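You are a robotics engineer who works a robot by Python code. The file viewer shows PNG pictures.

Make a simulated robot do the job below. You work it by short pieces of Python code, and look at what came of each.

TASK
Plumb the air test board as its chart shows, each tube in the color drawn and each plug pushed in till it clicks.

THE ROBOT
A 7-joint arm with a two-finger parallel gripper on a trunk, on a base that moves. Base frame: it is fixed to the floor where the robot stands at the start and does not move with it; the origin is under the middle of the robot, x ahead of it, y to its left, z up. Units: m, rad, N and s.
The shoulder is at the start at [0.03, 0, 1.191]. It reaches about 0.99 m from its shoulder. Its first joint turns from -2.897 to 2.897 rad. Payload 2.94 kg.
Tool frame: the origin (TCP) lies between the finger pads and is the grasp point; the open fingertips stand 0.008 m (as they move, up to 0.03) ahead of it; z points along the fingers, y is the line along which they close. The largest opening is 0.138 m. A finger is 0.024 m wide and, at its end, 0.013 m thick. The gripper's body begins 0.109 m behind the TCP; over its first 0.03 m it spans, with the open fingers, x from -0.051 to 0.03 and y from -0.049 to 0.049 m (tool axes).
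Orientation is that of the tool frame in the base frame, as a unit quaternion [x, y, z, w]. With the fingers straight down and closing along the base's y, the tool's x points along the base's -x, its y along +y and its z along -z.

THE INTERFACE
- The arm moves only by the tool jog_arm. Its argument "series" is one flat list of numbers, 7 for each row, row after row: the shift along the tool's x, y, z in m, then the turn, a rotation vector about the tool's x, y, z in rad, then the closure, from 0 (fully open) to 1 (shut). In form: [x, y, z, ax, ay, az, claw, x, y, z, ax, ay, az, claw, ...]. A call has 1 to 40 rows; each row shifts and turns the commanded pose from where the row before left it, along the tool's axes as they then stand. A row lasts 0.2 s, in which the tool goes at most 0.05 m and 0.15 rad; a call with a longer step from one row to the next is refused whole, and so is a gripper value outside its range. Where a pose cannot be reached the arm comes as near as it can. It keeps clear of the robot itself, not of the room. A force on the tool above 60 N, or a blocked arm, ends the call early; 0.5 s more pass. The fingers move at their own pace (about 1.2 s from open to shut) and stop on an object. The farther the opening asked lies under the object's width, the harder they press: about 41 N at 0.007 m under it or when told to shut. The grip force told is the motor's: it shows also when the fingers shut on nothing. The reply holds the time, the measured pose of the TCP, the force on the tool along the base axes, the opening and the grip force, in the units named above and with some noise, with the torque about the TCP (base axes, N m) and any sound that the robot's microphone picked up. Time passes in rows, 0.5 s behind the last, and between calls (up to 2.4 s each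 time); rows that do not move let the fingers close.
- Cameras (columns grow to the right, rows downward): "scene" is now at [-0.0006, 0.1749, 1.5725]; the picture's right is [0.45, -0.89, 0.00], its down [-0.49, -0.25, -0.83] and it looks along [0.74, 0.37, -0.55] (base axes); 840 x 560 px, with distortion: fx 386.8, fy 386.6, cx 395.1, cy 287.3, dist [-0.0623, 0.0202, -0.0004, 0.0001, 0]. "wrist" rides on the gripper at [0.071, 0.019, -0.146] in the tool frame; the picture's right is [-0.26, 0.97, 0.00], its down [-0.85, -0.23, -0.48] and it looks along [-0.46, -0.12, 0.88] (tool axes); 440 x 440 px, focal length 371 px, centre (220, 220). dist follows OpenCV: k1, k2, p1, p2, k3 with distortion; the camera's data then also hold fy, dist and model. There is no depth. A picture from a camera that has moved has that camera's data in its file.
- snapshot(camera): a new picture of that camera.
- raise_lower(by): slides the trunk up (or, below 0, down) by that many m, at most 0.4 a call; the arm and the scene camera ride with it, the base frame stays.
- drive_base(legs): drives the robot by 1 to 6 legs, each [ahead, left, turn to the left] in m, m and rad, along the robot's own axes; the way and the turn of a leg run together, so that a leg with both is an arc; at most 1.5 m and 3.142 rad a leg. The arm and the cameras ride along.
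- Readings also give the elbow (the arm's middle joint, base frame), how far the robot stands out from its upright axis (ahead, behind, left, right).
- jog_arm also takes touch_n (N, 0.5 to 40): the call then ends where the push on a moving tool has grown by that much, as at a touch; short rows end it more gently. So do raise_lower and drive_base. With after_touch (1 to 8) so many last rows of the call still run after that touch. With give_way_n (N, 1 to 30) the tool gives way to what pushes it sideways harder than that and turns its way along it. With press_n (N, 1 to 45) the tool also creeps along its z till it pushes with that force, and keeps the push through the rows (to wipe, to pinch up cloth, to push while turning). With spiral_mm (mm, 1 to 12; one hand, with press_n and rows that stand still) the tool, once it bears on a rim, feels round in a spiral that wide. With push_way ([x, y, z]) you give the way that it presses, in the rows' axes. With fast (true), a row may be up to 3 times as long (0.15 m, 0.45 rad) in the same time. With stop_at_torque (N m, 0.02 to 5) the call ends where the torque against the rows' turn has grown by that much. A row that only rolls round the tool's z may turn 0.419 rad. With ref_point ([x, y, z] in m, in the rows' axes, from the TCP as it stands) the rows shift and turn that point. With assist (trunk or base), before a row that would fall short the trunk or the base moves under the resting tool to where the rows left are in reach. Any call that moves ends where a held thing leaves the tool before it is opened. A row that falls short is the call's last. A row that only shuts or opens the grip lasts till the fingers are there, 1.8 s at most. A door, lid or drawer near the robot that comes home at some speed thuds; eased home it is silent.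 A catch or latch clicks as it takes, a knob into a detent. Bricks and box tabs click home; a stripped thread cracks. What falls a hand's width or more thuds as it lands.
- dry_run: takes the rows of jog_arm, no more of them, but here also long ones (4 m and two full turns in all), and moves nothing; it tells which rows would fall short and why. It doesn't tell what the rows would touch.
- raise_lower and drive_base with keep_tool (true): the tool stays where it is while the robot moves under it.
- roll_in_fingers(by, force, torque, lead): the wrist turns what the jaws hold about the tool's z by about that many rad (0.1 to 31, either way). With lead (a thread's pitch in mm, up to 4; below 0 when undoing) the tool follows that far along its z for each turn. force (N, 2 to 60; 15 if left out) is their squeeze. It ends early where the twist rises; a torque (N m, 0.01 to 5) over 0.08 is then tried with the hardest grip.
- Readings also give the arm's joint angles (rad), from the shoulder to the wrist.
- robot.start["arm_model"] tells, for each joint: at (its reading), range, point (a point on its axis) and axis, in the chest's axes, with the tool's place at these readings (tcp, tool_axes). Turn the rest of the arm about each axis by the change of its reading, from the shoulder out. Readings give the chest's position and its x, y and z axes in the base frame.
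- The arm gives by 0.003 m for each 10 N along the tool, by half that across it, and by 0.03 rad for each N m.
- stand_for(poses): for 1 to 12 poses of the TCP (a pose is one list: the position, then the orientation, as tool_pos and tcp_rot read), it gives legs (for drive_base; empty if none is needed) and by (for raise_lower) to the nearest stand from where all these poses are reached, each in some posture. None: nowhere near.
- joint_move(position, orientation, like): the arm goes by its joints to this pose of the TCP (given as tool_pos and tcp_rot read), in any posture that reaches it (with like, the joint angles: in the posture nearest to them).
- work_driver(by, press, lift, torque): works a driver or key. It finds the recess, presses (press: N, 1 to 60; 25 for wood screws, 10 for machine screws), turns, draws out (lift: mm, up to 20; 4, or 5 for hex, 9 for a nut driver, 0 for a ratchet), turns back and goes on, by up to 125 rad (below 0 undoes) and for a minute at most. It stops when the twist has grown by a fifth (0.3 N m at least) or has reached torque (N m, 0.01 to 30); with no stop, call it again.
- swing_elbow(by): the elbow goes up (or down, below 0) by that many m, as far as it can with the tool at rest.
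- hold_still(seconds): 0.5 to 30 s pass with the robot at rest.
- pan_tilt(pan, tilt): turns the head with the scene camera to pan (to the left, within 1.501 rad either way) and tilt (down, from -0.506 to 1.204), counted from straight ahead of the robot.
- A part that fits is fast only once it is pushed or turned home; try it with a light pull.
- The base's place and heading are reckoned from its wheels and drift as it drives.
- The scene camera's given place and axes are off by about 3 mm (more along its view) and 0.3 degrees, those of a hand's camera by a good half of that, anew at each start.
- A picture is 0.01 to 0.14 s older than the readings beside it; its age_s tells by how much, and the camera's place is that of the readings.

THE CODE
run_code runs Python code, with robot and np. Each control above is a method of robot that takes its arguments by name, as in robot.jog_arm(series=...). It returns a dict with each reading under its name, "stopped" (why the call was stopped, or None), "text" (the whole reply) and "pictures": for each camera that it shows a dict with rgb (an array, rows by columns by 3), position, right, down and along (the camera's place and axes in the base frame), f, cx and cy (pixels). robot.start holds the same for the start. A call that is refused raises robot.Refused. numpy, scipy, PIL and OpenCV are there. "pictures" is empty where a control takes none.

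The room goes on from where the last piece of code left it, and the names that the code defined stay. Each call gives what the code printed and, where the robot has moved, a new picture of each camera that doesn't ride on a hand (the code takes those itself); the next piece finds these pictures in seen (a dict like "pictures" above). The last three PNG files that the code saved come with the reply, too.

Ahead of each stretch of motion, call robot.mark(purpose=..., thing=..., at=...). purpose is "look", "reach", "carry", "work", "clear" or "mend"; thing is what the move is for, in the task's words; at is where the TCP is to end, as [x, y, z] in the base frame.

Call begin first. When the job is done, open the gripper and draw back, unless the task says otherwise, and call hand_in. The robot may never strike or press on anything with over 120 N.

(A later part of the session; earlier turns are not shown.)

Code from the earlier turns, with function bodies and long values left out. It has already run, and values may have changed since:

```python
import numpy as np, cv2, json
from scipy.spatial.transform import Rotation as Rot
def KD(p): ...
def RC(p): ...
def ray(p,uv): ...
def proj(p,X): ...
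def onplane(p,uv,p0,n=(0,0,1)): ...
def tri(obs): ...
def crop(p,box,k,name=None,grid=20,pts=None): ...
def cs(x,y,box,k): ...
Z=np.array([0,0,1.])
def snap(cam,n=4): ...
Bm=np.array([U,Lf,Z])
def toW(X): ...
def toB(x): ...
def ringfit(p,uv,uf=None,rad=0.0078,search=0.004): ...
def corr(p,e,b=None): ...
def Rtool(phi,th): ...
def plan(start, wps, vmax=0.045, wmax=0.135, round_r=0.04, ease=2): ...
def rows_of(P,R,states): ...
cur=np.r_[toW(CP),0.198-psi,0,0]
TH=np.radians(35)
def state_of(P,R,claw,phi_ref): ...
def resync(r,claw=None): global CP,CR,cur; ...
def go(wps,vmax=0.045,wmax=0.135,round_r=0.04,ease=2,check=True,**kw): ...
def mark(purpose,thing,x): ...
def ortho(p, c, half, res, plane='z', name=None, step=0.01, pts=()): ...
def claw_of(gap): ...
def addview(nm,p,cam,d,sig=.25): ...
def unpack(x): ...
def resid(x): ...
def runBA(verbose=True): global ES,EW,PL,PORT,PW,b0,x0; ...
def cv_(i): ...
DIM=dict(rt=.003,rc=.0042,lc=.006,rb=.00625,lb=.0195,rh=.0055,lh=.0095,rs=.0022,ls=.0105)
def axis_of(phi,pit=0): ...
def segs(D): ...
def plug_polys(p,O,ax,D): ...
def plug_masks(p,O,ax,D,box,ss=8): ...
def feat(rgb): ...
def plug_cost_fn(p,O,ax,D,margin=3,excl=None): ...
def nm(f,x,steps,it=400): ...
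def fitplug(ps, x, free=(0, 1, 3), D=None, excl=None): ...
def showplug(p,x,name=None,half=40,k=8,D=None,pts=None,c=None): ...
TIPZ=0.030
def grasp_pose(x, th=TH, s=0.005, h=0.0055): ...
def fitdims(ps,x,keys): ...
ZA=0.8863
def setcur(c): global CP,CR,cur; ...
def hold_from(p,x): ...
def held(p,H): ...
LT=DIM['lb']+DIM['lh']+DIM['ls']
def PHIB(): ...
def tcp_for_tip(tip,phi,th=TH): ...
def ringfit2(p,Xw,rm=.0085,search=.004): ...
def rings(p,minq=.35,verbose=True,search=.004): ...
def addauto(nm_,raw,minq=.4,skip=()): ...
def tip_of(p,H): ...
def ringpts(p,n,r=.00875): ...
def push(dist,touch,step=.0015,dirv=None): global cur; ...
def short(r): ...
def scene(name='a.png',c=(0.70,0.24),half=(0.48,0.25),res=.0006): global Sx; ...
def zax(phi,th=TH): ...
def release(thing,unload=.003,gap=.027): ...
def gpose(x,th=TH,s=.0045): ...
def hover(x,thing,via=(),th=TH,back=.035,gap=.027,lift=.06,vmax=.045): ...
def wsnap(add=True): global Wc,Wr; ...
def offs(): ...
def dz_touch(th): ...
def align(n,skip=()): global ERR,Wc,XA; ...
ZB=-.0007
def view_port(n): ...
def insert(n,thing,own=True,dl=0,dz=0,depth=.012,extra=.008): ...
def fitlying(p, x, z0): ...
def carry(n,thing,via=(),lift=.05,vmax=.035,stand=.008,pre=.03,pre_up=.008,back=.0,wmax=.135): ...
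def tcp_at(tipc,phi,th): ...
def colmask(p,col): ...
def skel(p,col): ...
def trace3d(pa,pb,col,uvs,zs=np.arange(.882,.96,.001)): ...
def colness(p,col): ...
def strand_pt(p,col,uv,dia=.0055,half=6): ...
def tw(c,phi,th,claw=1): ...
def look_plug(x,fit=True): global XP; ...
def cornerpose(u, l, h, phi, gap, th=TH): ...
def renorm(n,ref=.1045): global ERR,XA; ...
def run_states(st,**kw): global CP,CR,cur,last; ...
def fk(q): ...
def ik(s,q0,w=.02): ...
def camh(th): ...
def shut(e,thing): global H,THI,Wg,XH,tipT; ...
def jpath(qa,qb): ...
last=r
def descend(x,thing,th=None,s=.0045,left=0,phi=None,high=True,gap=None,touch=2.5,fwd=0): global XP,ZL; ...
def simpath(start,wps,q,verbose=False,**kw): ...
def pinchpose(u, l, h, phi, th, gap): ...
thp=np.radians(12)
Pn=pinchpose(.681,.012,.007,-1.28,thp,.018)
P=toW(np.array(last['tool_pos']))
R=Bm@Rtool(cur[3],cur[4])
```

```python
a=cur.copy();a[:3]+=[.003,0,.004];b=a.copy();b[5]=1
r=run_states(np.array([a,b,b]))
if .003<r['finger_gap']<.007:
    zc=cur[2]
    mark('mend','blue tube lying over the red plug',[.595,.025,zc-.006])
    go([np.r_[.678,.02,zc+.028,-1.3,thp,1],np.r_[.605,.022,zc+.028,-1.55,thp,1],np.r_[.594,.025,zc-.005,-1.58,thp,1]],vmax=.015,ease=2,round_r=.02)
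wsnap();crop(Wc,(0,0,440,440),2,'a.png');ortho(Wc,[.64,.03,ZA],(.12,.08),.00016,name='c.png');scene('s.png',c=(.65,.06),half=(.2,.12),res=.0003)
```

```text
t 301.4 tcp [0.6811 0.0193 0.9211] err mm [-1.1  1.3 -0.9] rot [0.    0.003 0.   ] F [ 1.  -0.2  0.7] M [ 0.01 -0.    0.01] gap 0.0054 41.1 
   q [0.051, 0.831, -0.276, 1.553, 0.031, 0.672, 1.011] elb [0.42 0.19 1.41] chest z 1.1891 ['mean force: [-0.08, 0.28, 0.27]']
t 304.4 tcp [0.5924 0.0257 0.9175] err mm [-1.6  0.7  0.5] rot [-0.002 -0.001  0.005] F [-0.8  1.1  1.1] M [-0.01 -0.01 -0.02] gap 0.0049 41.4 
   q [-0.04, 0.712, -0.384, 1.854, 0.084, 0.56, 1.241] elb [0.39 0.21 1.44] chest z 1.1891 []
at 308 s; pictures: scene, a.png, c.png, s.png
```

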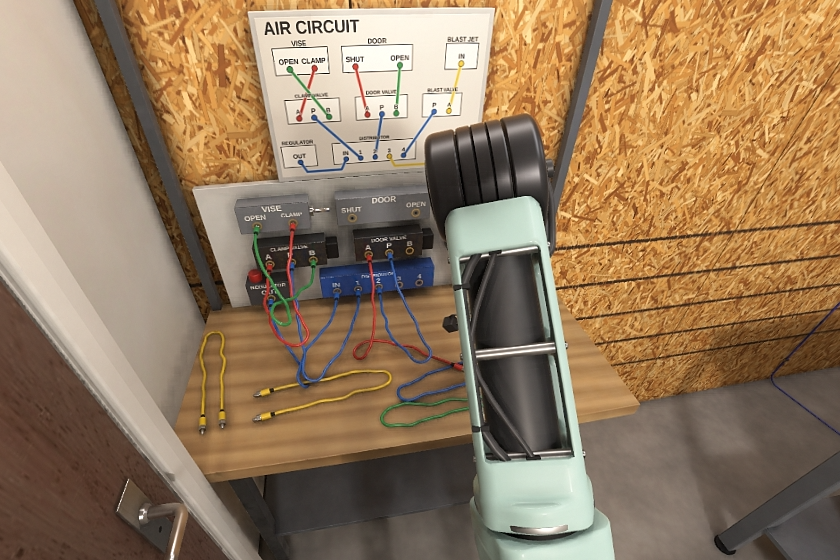

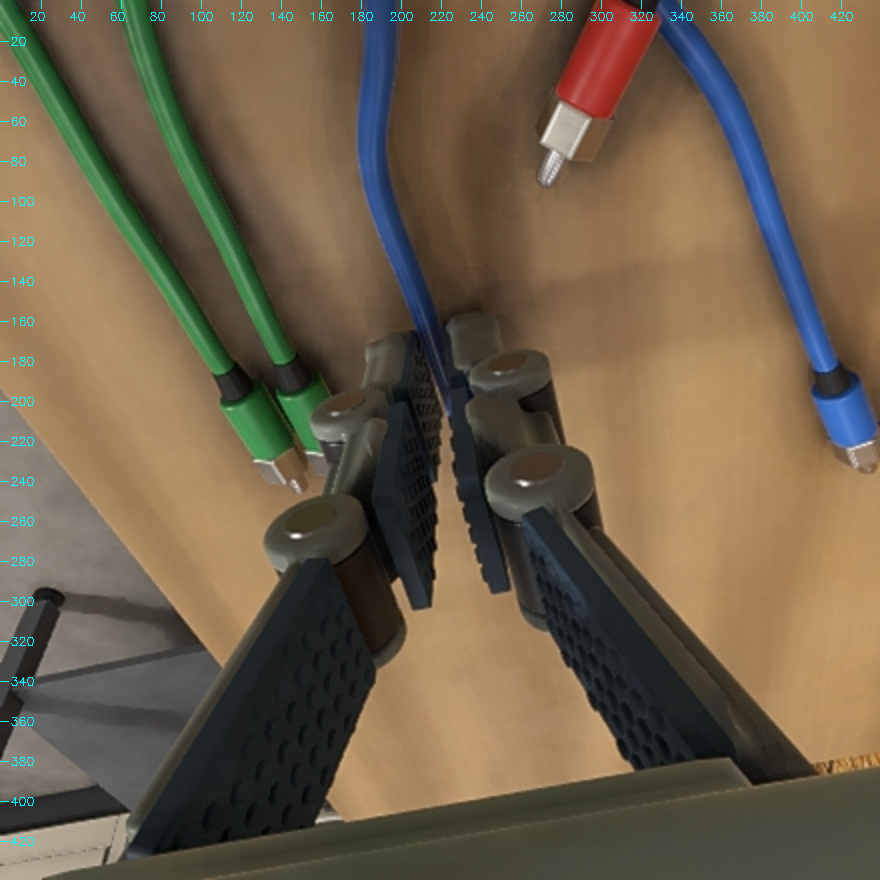

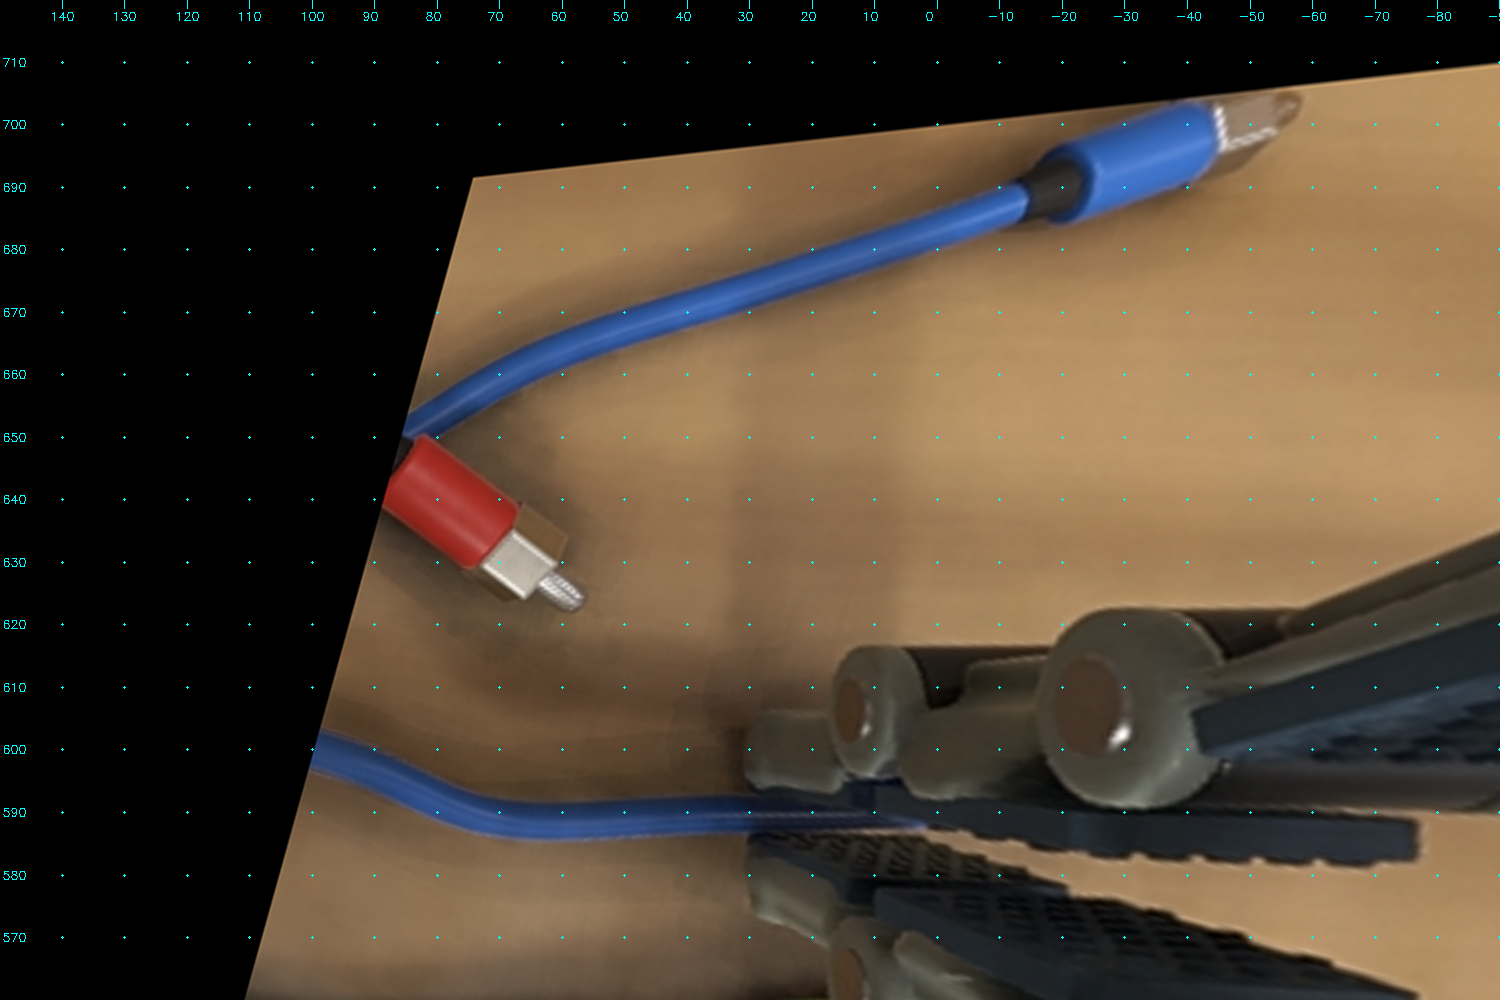

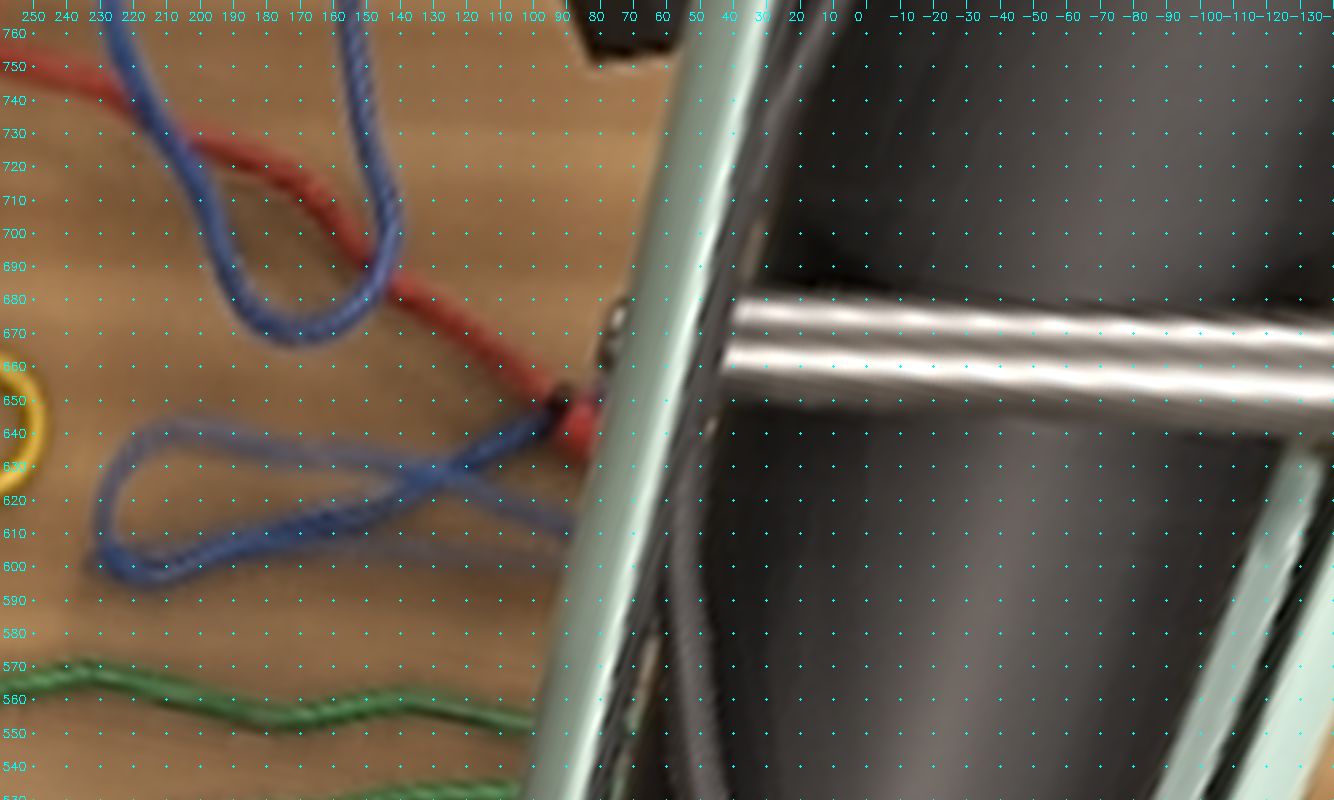

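```python
a=cur.copy();a[5]=claw_of(.015);mark('clear','blue tube',a[:3]+Z*.03)
run_states(np.array([a,a]))
XP=hover(np.array([.644,.085,ZA,-2.22,0]),'other red plug',gap=.021,lift=.04)
ortho(Wc,[.645,.07,ZA],(.075,.05),.0001,name='c.png')
```

```text
t 309.3 tcp [0.5923 0.0258 0.9179] err mm [-1.7  0.8  0.9] rot [ 0.001 -0.001  0.007] F [-0.4  1.1  0.2] M [ 0.02 -0.    0.01] gap 0.0154 0.0 
   q [-0.04, 0.71, -0.384, 1.852, 0.084, 0.56, 1.241] elb [0.39 0.21 1.44] chest z 1.1891 ['mean force: [0.17, 0.04, -0.16]']
t 311.7 tcp [0.657  0.1032 0.9389] err mm [-0.9 -0.1 -0.4] rot [ 0.005 -0.001 -0.004] F [-0.2  0.1  0.4] M [0.02 0.01 0.01] gap 0.0204 0.1 
   q [-0.375, 1.115, -0.632, 1.211, 0.07, 1.285, 2.129] elb [0.45 0.31 1.32] chest z 1.1886 []
plug [ 0.6305  0.0671  0.8897 -2.3552 -0.1201] cost 0.22 moved mm [-13.5 -17.9]
at 312 s; pictures: scene, b.png, a.png, c.png
```

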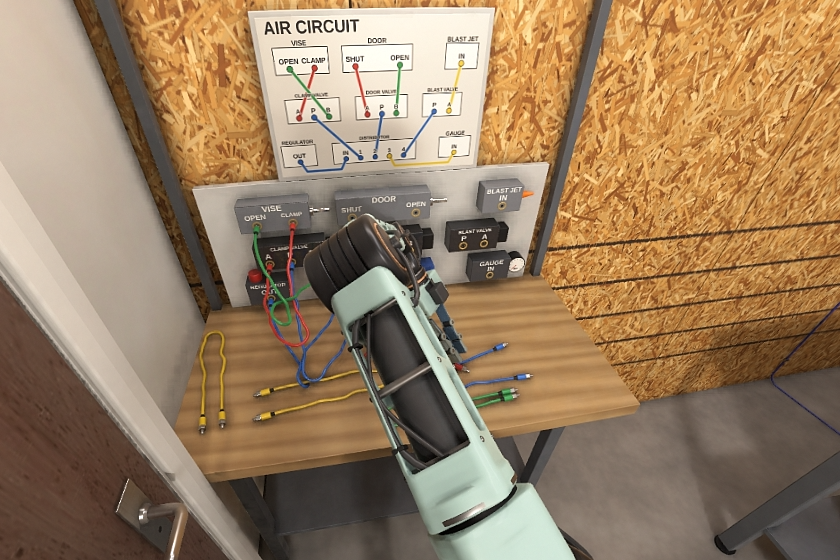

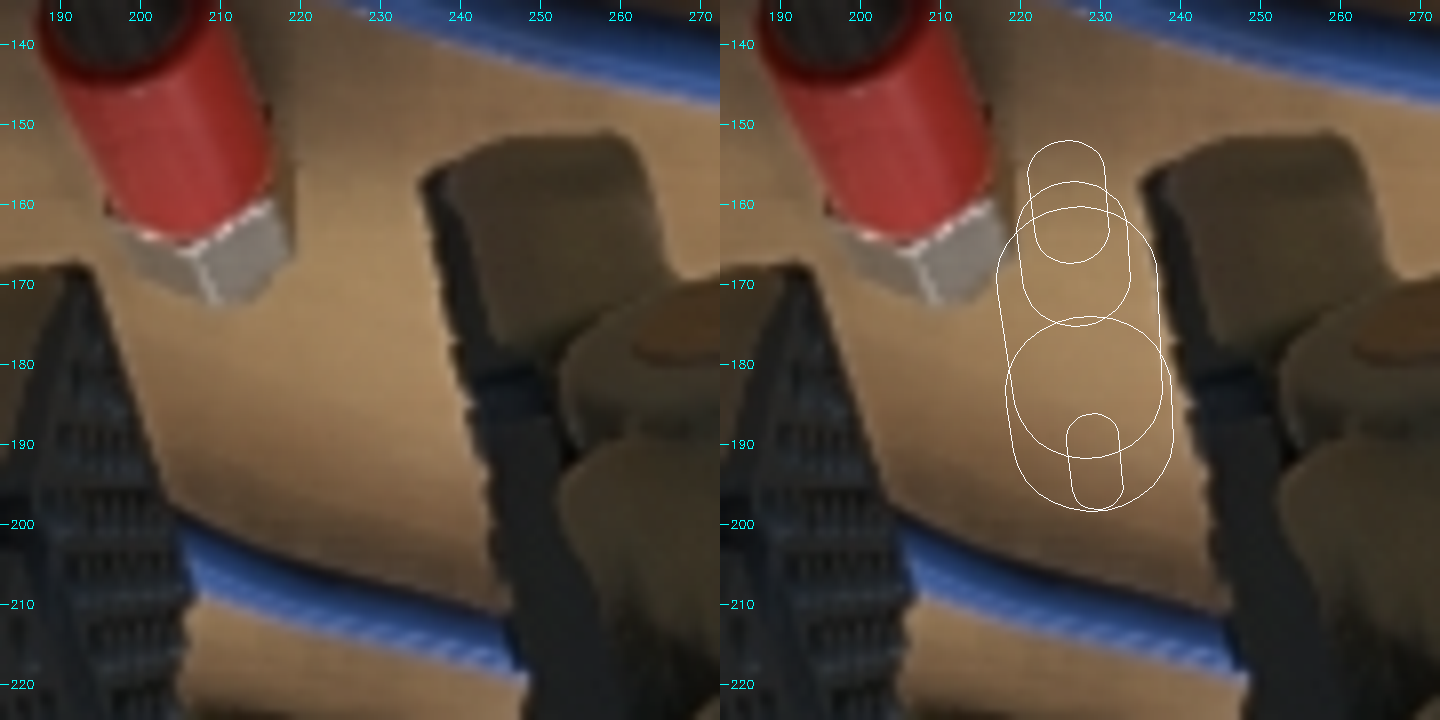

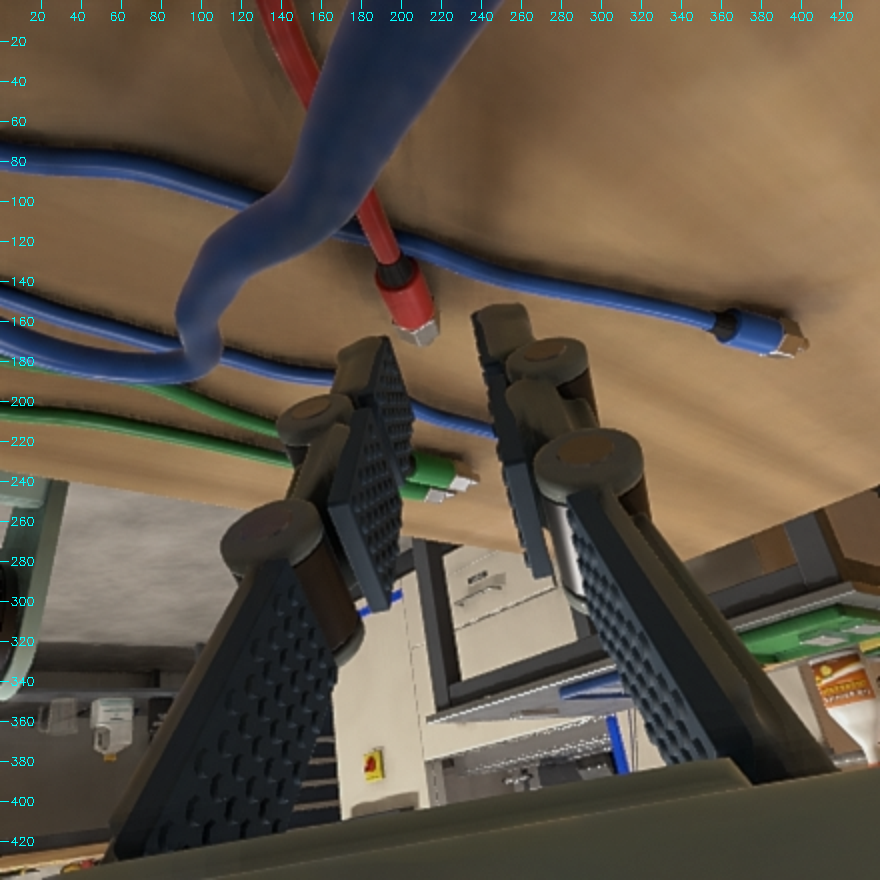

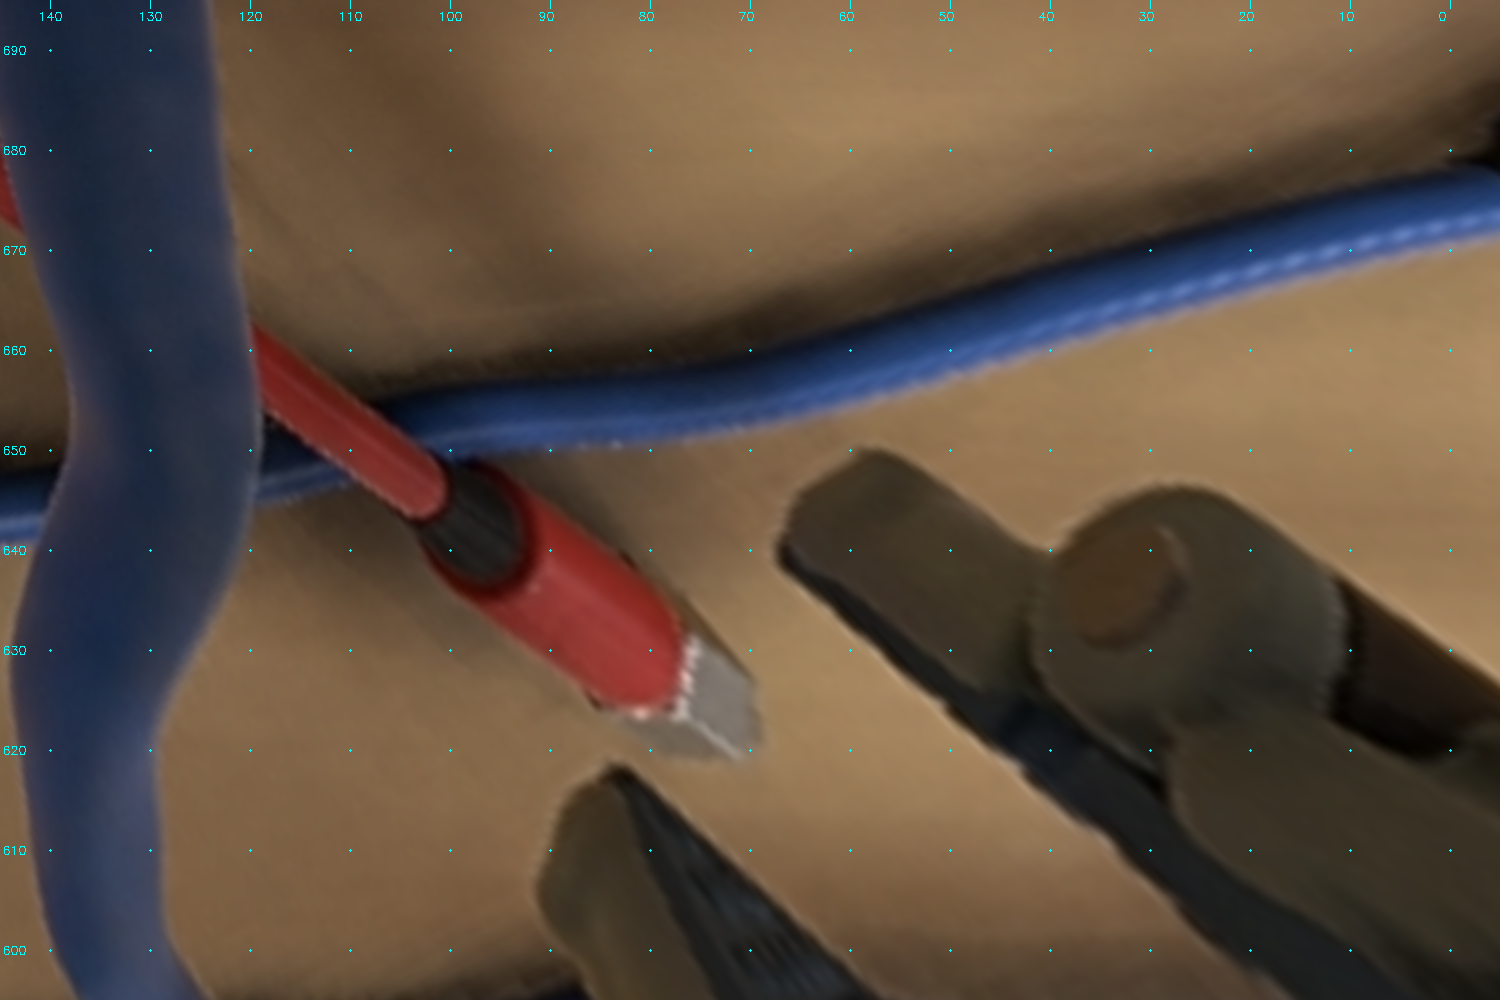

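```python
XP,c=fitlying(Wc,[.644,.098,ZA,-2.25,-.12],ZA);print(XP,c)
if c<.8 and abs(XP[3]+2.25)<.15:
    ok,e=descend(XP,'other red plug',gap=.023,fwd=.017);print(ok,e)
else: showplug(Wc,XP,'b.png',half=45)
```

```text
[ 0.6446  0.0996  0.8891 -2.2273 -0.0984] 0.5312595777166527
t 315.1 tcp [0.6458 0.1026 0.9113] err mm [-1.5  0.6  5.2] rot [ 0.006 -0.002  0.005] F [-0.5 -0.6  0.4] M [-0.06 -0.05  0.  ] gap 0.0231 0.1 
   q [-0.384, 1.136, -0.625, 1.267, 0.08, 1.213, 2.143] elb [0.45 0.32 1.31] chest z 1.1886 ['stopped in row 15: the force on the tool changed by as much as was asked; the commanded pose now lies on the r']
   touch True plug axis z by touch 0.8868
   plug [ 0.6531  0.1086  0.889  -2.2235 -0.086 ] cost 0.58 want shift (along,left) mm [-12.1   2.2] yaw diff 0.004
False [-0.0121  0.0022]
at 315 s; pictures: scene, b.png, a.png
```

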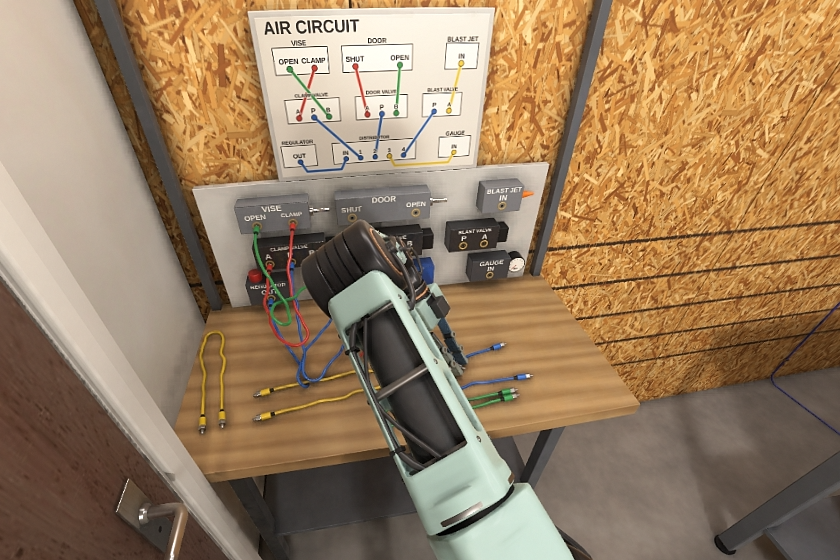

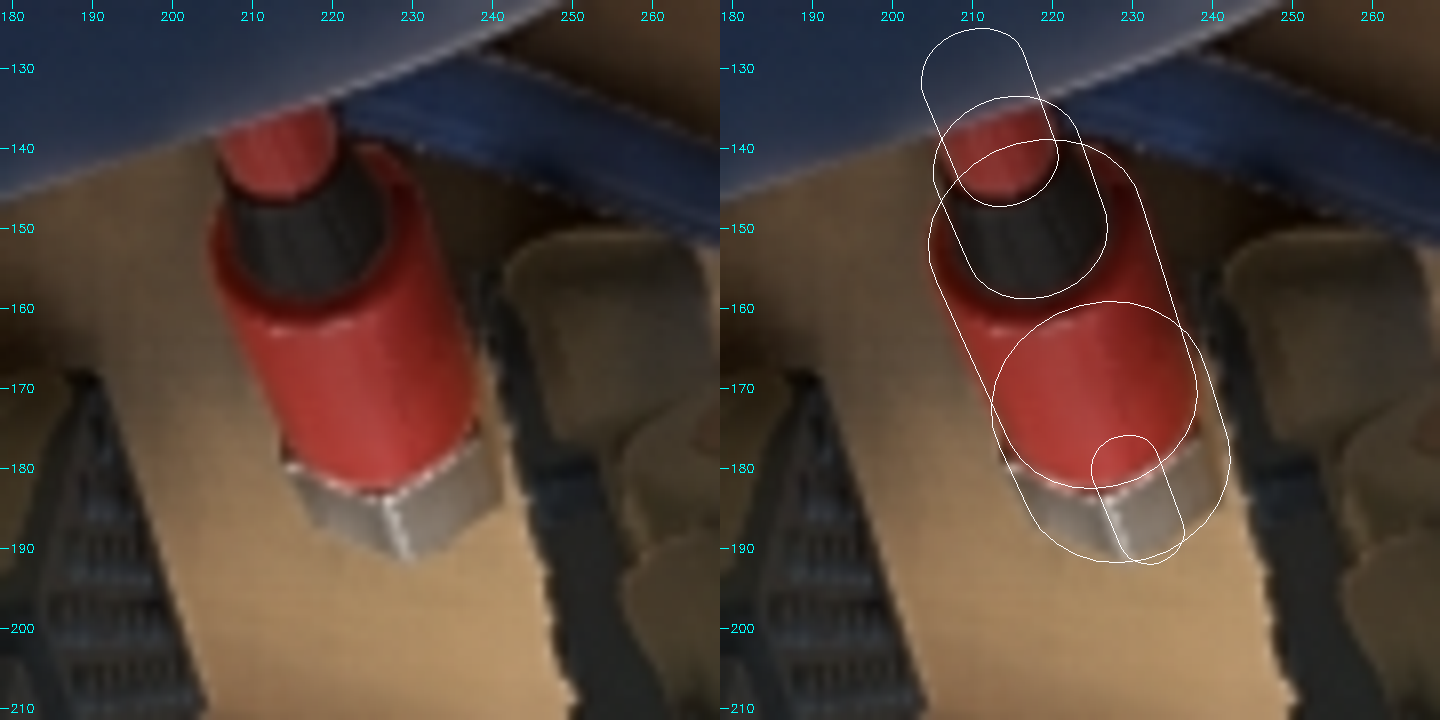

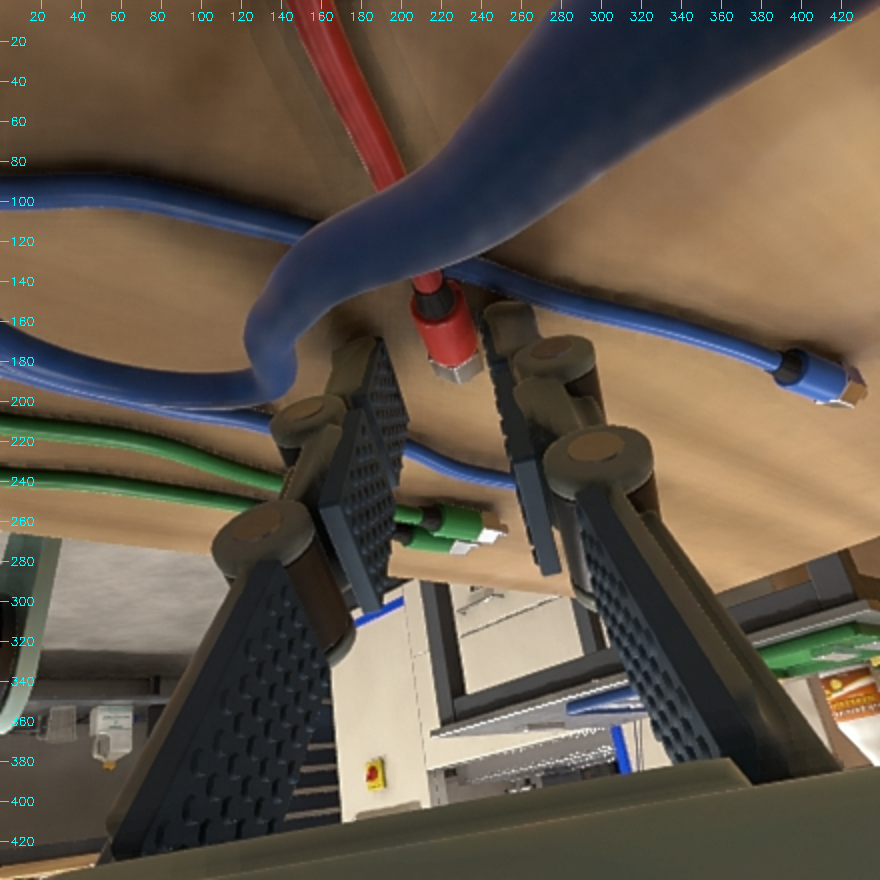

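```python
ax=axis_of(cur[3]);lf=np.cross(Z,ax);c0=cur.copy();zcam0=Wc['position'][2]
def rel(d,l_,h): return np.r_[c0[:3]+ax*d+lf*l_+Z*h,c0[3:]]
mark('reach','other red plug',rel(-.0105,.002,.0054))
r=run_states(np.array([rel(.0005,0,.004),rel(0,0,.0075),rel(-.005,.001,.0075),rel(-.0105,.002,.007),rel(-.0105,.002,.0054)]))
p=wsnap();print('camera rose',p['position'][2]-zcam0)
zc=p['position'][2]-camh(cur[4])+.0003-.0054
x=XP.copy();x[:2]+=0
X2,cst=fitlying(p,x,zc);P=toW(np.array(r['tool_pos']))
e=gpose(X2,cur[4])-P;e=np.array([e@ax,e@lf]);print(X2,cst,'want shift',e*1e3)
showplug(p,X2,'b.png',half=45);crop(p,(0,0,440,440),2,'a.png')
```

```text
t 316.4 tcp [0.6525 0.1084 0.9184] err mm [-2.1 -1.4  1.3] rot [ 0.005 -0.001  0.003] F [-0.6  0.5 -0.4] M [-0.01  0.01 -0.04] gap 0.0231 0.1 
   q [-0.384, 1.143, -0.623, 1.223, 0.082, 1.251, 2.149] elb [0.45 0.32 1.31] chest z 1.1886 []
camera rose 0.005000557649554205
[ 0.652   0.1061  0.8867 -2.1946 -0.0205] 0.7545349334202444 want shift [-0.69    0.8753]
at 317 s; pictures: scene, b.png, a.png
```

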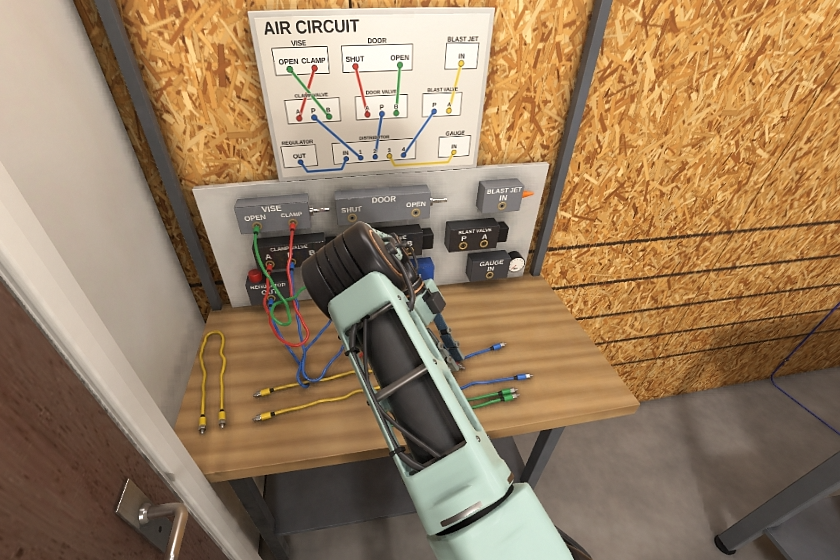

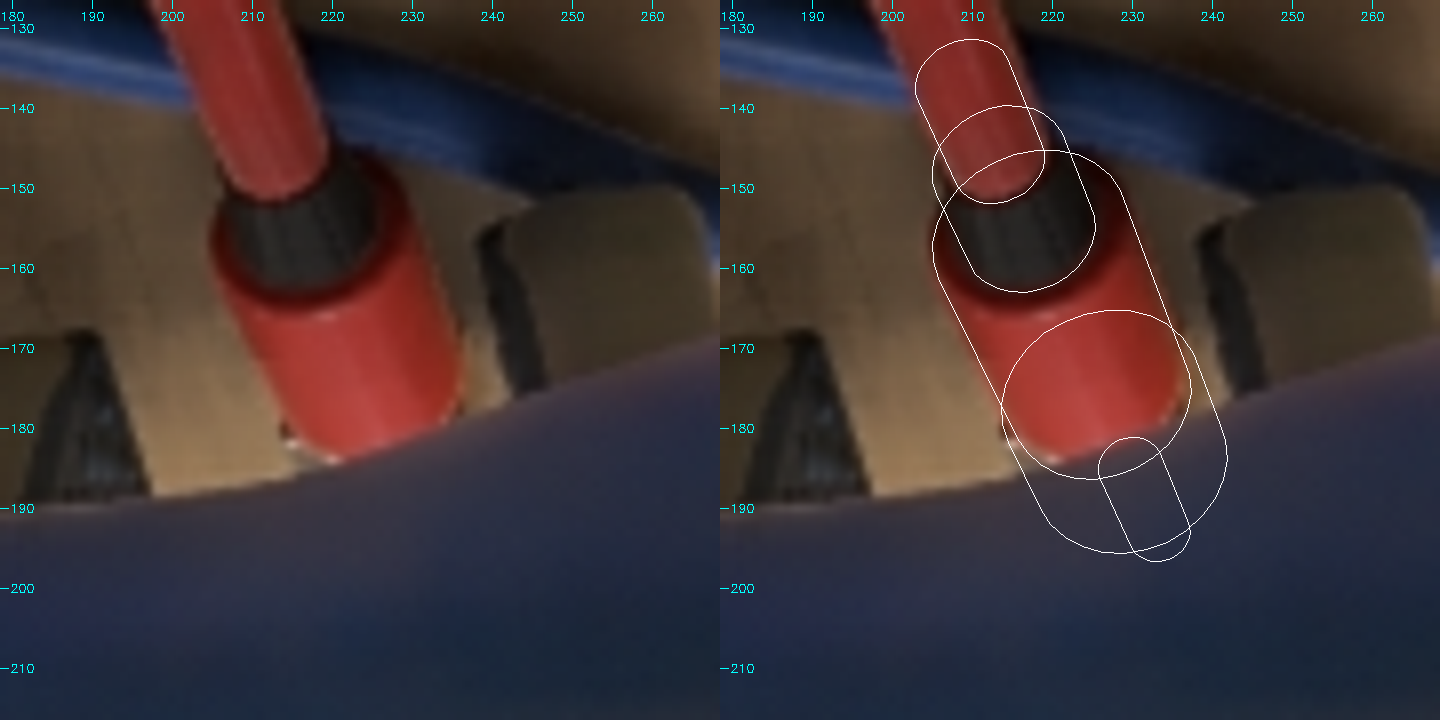

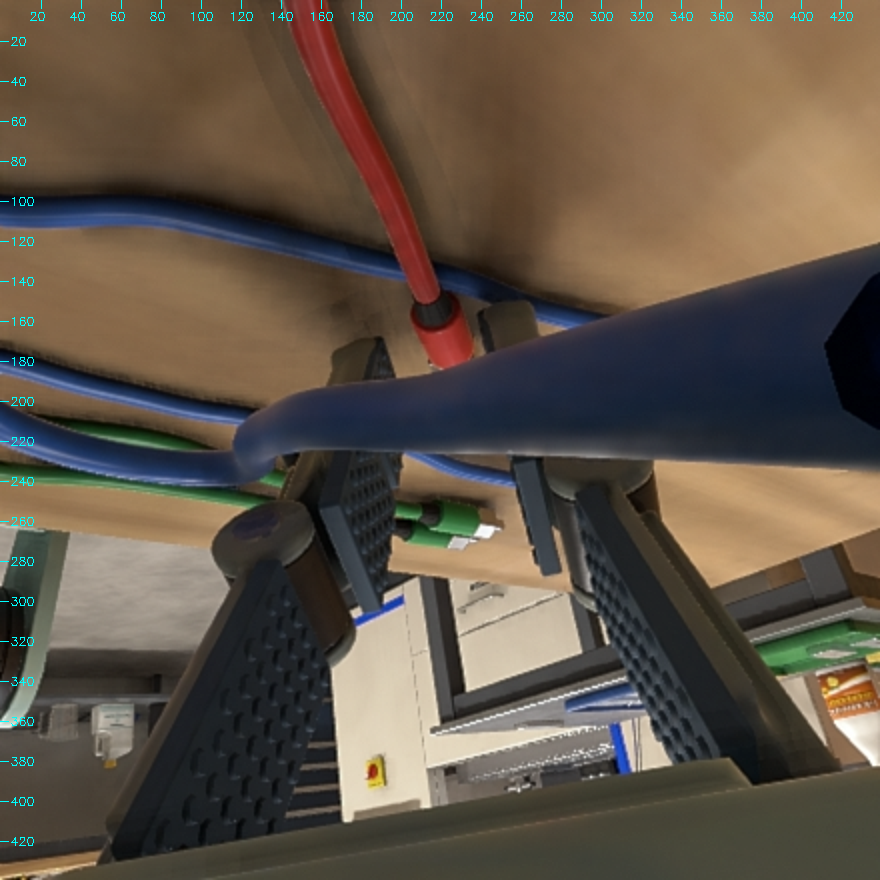

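```python
b=cur.copy();b[5]=1
r=run_states(np.array([b,b]));pg=wsnap();rg=r;cg=cur.copy()
crop(pg,(150,110,310,270),5,'c.png',grid=10)
if .0105<r['finger_gap']<.0145:
    mark('carry','red tube to door SHUT',[.85,.29,1.17])
    go([np.r_[cur[:3]+[-.004,-.004,.022],cur[3:]],np.r_[.595,.135,.965,-1.75,TH,1],np.r_[.60,.25,1.07,-.9,TH,1],np.r_[.72,.29,1.17,-.15,TH,1]],vmax=.03,ease=3,round_r=.04)
    p=wsnap();pv=dict(pg);pv['rgb']=p['rgb']
    x=XP.copy();x[3]=cg[3]
    zn=pg['position'][2]-camh(cg[4])-.0051+max(0,-x[4])*.028
    d=toW(pg['position'])-x[:3];print('z by camera %.4f, before %.4f'%(zn,x[2]));x[:3]+=d/d[2]*(zn-x[2])
    P=toW(np.array(rg['tool_pos']));x[:3]+=lf*((P-x[:3])@lf)
    XH,c=fitplug([pv],x,free=(0,1));H=hold_from(pv,XH);xf,c2=fitplug([pv],XH,free=(0,1,4))
    Rm=Bm@Rot.from_quat(rg['tcp_rot']).as_matrix();THI=cg[4]-XH[4]
    tipT=Rm.T@(XH[:3]+axis_of(XH[3],XH[4])*LT-P);print('held',XH,'cost %.2f'%c,'free pitch %.3f'%xf[4],c2,'tip in tool',tipT);tipT[1]=0
    showplug(pv,XH,'b.png',half=45);scene('s.png')
```

```text
t 317.5 tcp [0.6525 0.1087 0.9183] err mm [-2.1 -1.1  1.2] rot [ 0.005 -0.001  0.003] F [ 0.  -0.4 -0.3] M [ 0.02 -0.01  0.03] gap 0.0126 40.9 
   q [-0.384, 1.143, -0.623, 1.225, 0.082, 1.251, 2.149] elb [0.45 0.32 1.31] chest z 1.1886 ['mean force: [0.18, 0.05, 0.28]']
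t 321.8 tcp [0.7177 0.2877 1.169 ] err mm [-2.3 -2.3 -1. ] rot [ 0.002  0.001 -0.001] F [ 0.1  1.  -0.6] M [-0.01  0.02 -0.02] gap 0.0126 40.1 
   q [-0.538, 0.262, -0.354, 1.819, -0.225, 0.51, 0.52] elb [0.24 0.26 1.53] chest z 1.1886 []
z by camera 0.8886, before 0.8890
held [ 0.6525  0.1109  0.8886 -2.2273 -0.086 ] cost 0.75 free pitch -0.090 0.7477998787440218 tip in tool [-0.011  -0.0014  0.0479]
at 325 s; pictures: scene, c.png, b.png, s.png
```

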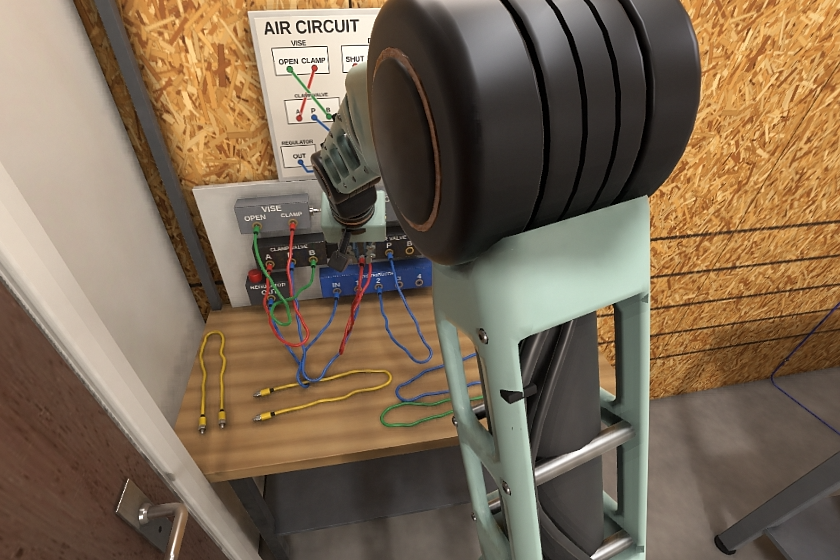

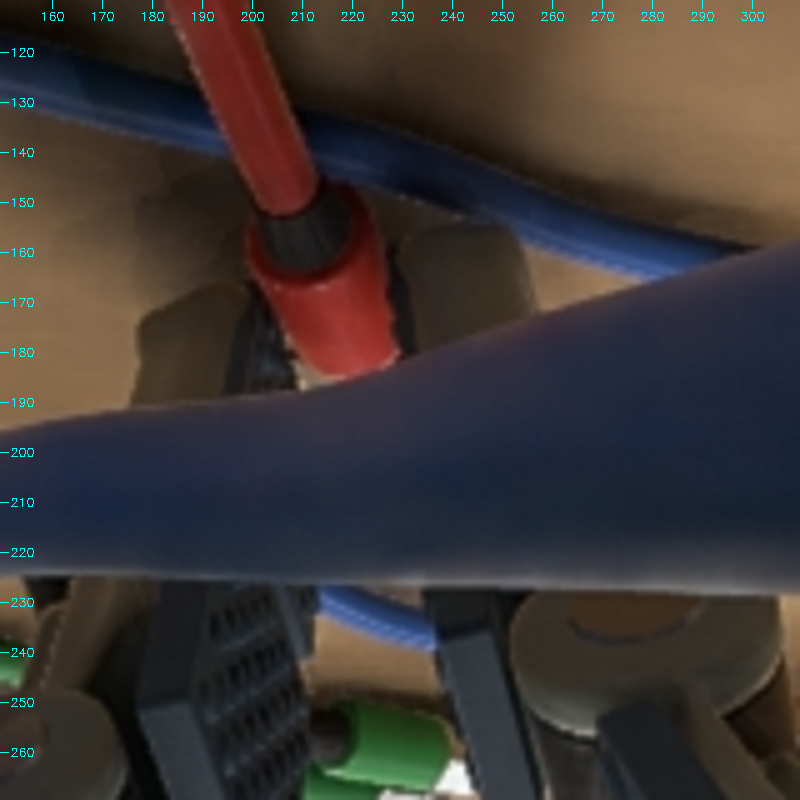

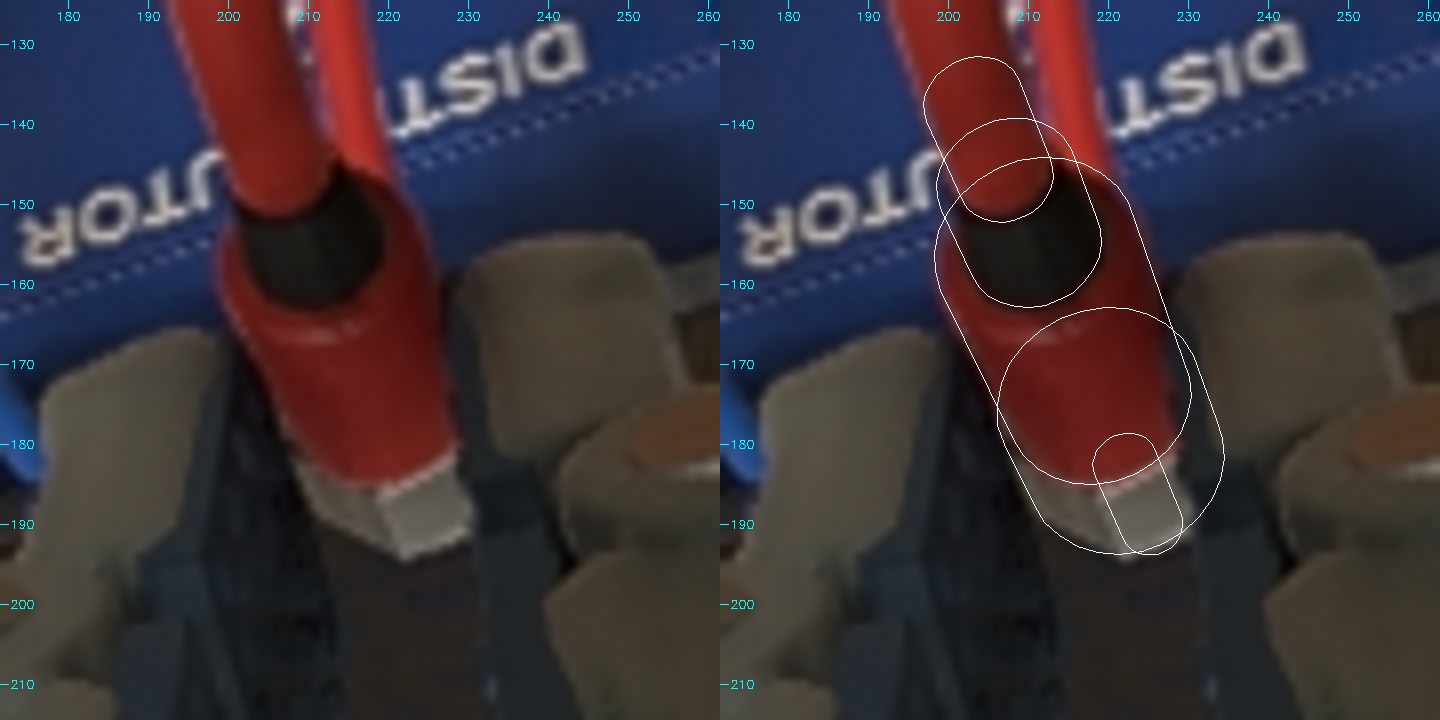

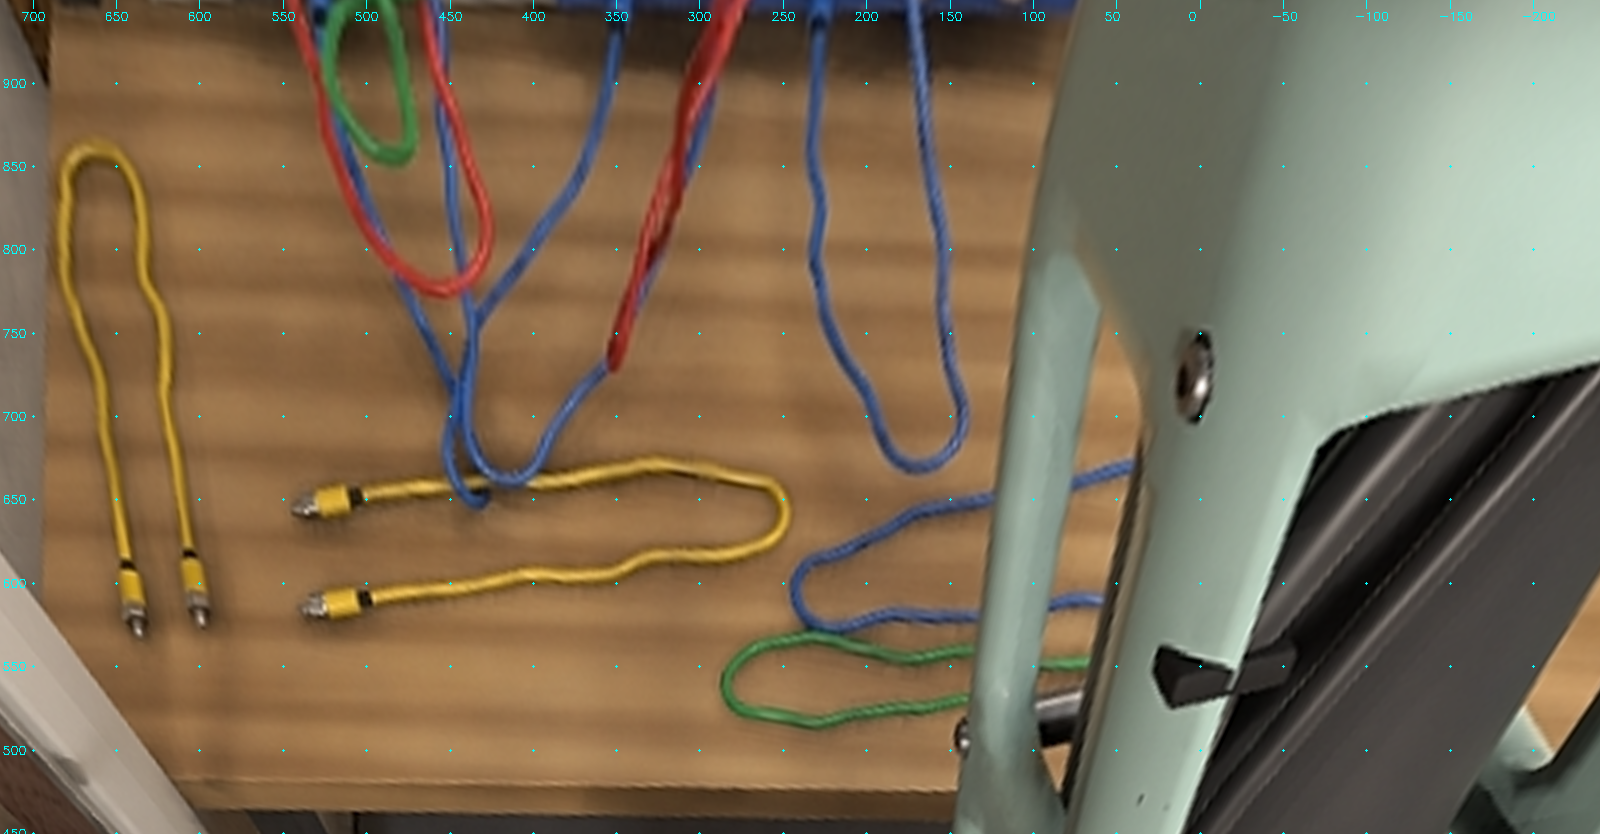

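```python
print(DIM,LT,TIPZ,ZB,THI)
def clear_(tipT,thi): return (tipT[[0,2]]-[-.012,TIPZ])@np.array([-np.cos(thi),np.sin(thi)])
print(clear_(tipT,THI),clear_(np.array([-.0197,0,.0476]),.74),clear_(np.array([-.0214,0,.0457]),.611),clear_(np.array([-.0203,0,.0482]),.611))
print(toW(pg['position']),toW(np.array(rg['tool_pos'])))
```

```text
{'rt': 0.0027, 'rc': 0.004, 'lc': 0.0073, 'rb': 0.006, 'lb': 0.0192, 'rh': 0.0067, 'lh': 0.009, 'rs': 0.0022, 'ls': 0.01} 0.0382 0.03 -0.0007 0.6969024972209958
0.010728227861696697 0.01755367514687318 0.016706185660478486 0.01723942049962595
[0.7506 0.2096 0.995 ] [0.6525 0.1087 0.9183]
at 325 s; pictures: none, as the robot has not moved
```

```python
carry('DS','red tube to door SHUT',lift=0,vmax=.03)
```

```text
t 328.0 tcp [0.8585 0.2921 1.174 ] err mm [-2.  -0.3 -1.2] rot [ 0.001 -0.003 -0.002] F [ 0.6 -1.  -0.6] M [-0.03  0.03 -0.01] gap 0.0126 40.6 
   q [-0.272, 0.571, -0.168, 1.367, -0.033, 0.52, 0.19] elb [0.35 0.26 1.47] chest z 1.1886 []
   ring DO d(l,z) mm [-0.7  0.6] q 0.31 r 8.76 w 3.88
   ring CB d(l,z) mm [-0.4 -0. ] q 0.62 r 8.91 w 4.39
   ring DA d(l,z) mm [-1.   0.1] q 0.42 r 8.78 w 4.48
   ring DB d(l,z) mm [-1.  -0.2] q 0.81 r 8.73 w 4.73
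   ring D3 d(l,z) mm [-0.8 -0.5] q 0.54 r 8.97 w 4.17
rms 0.32 ew [-0.0012  0.0002  0.0024 -0.0007  0.0032 -0.0004] 
plane [ 0.9044  0.0161 -0.001 ] [0.0009 0.0016 0.0018] rows [0.9343 1.0395 1.1445] [0.0015 0.0014 0.0014]
   own ring d(l,z) [-0.4  0.2] q 0.15 r 8.75
   port-tip (ahead,left,up) mm [ 8.  -1.  -2.1] yaw,pitch [-0.009  0.007] | refit in hand d [0.  0.  0.1] -0.017 cost 0.54
at 329 s; pictures: scene, b.png, a.png
```

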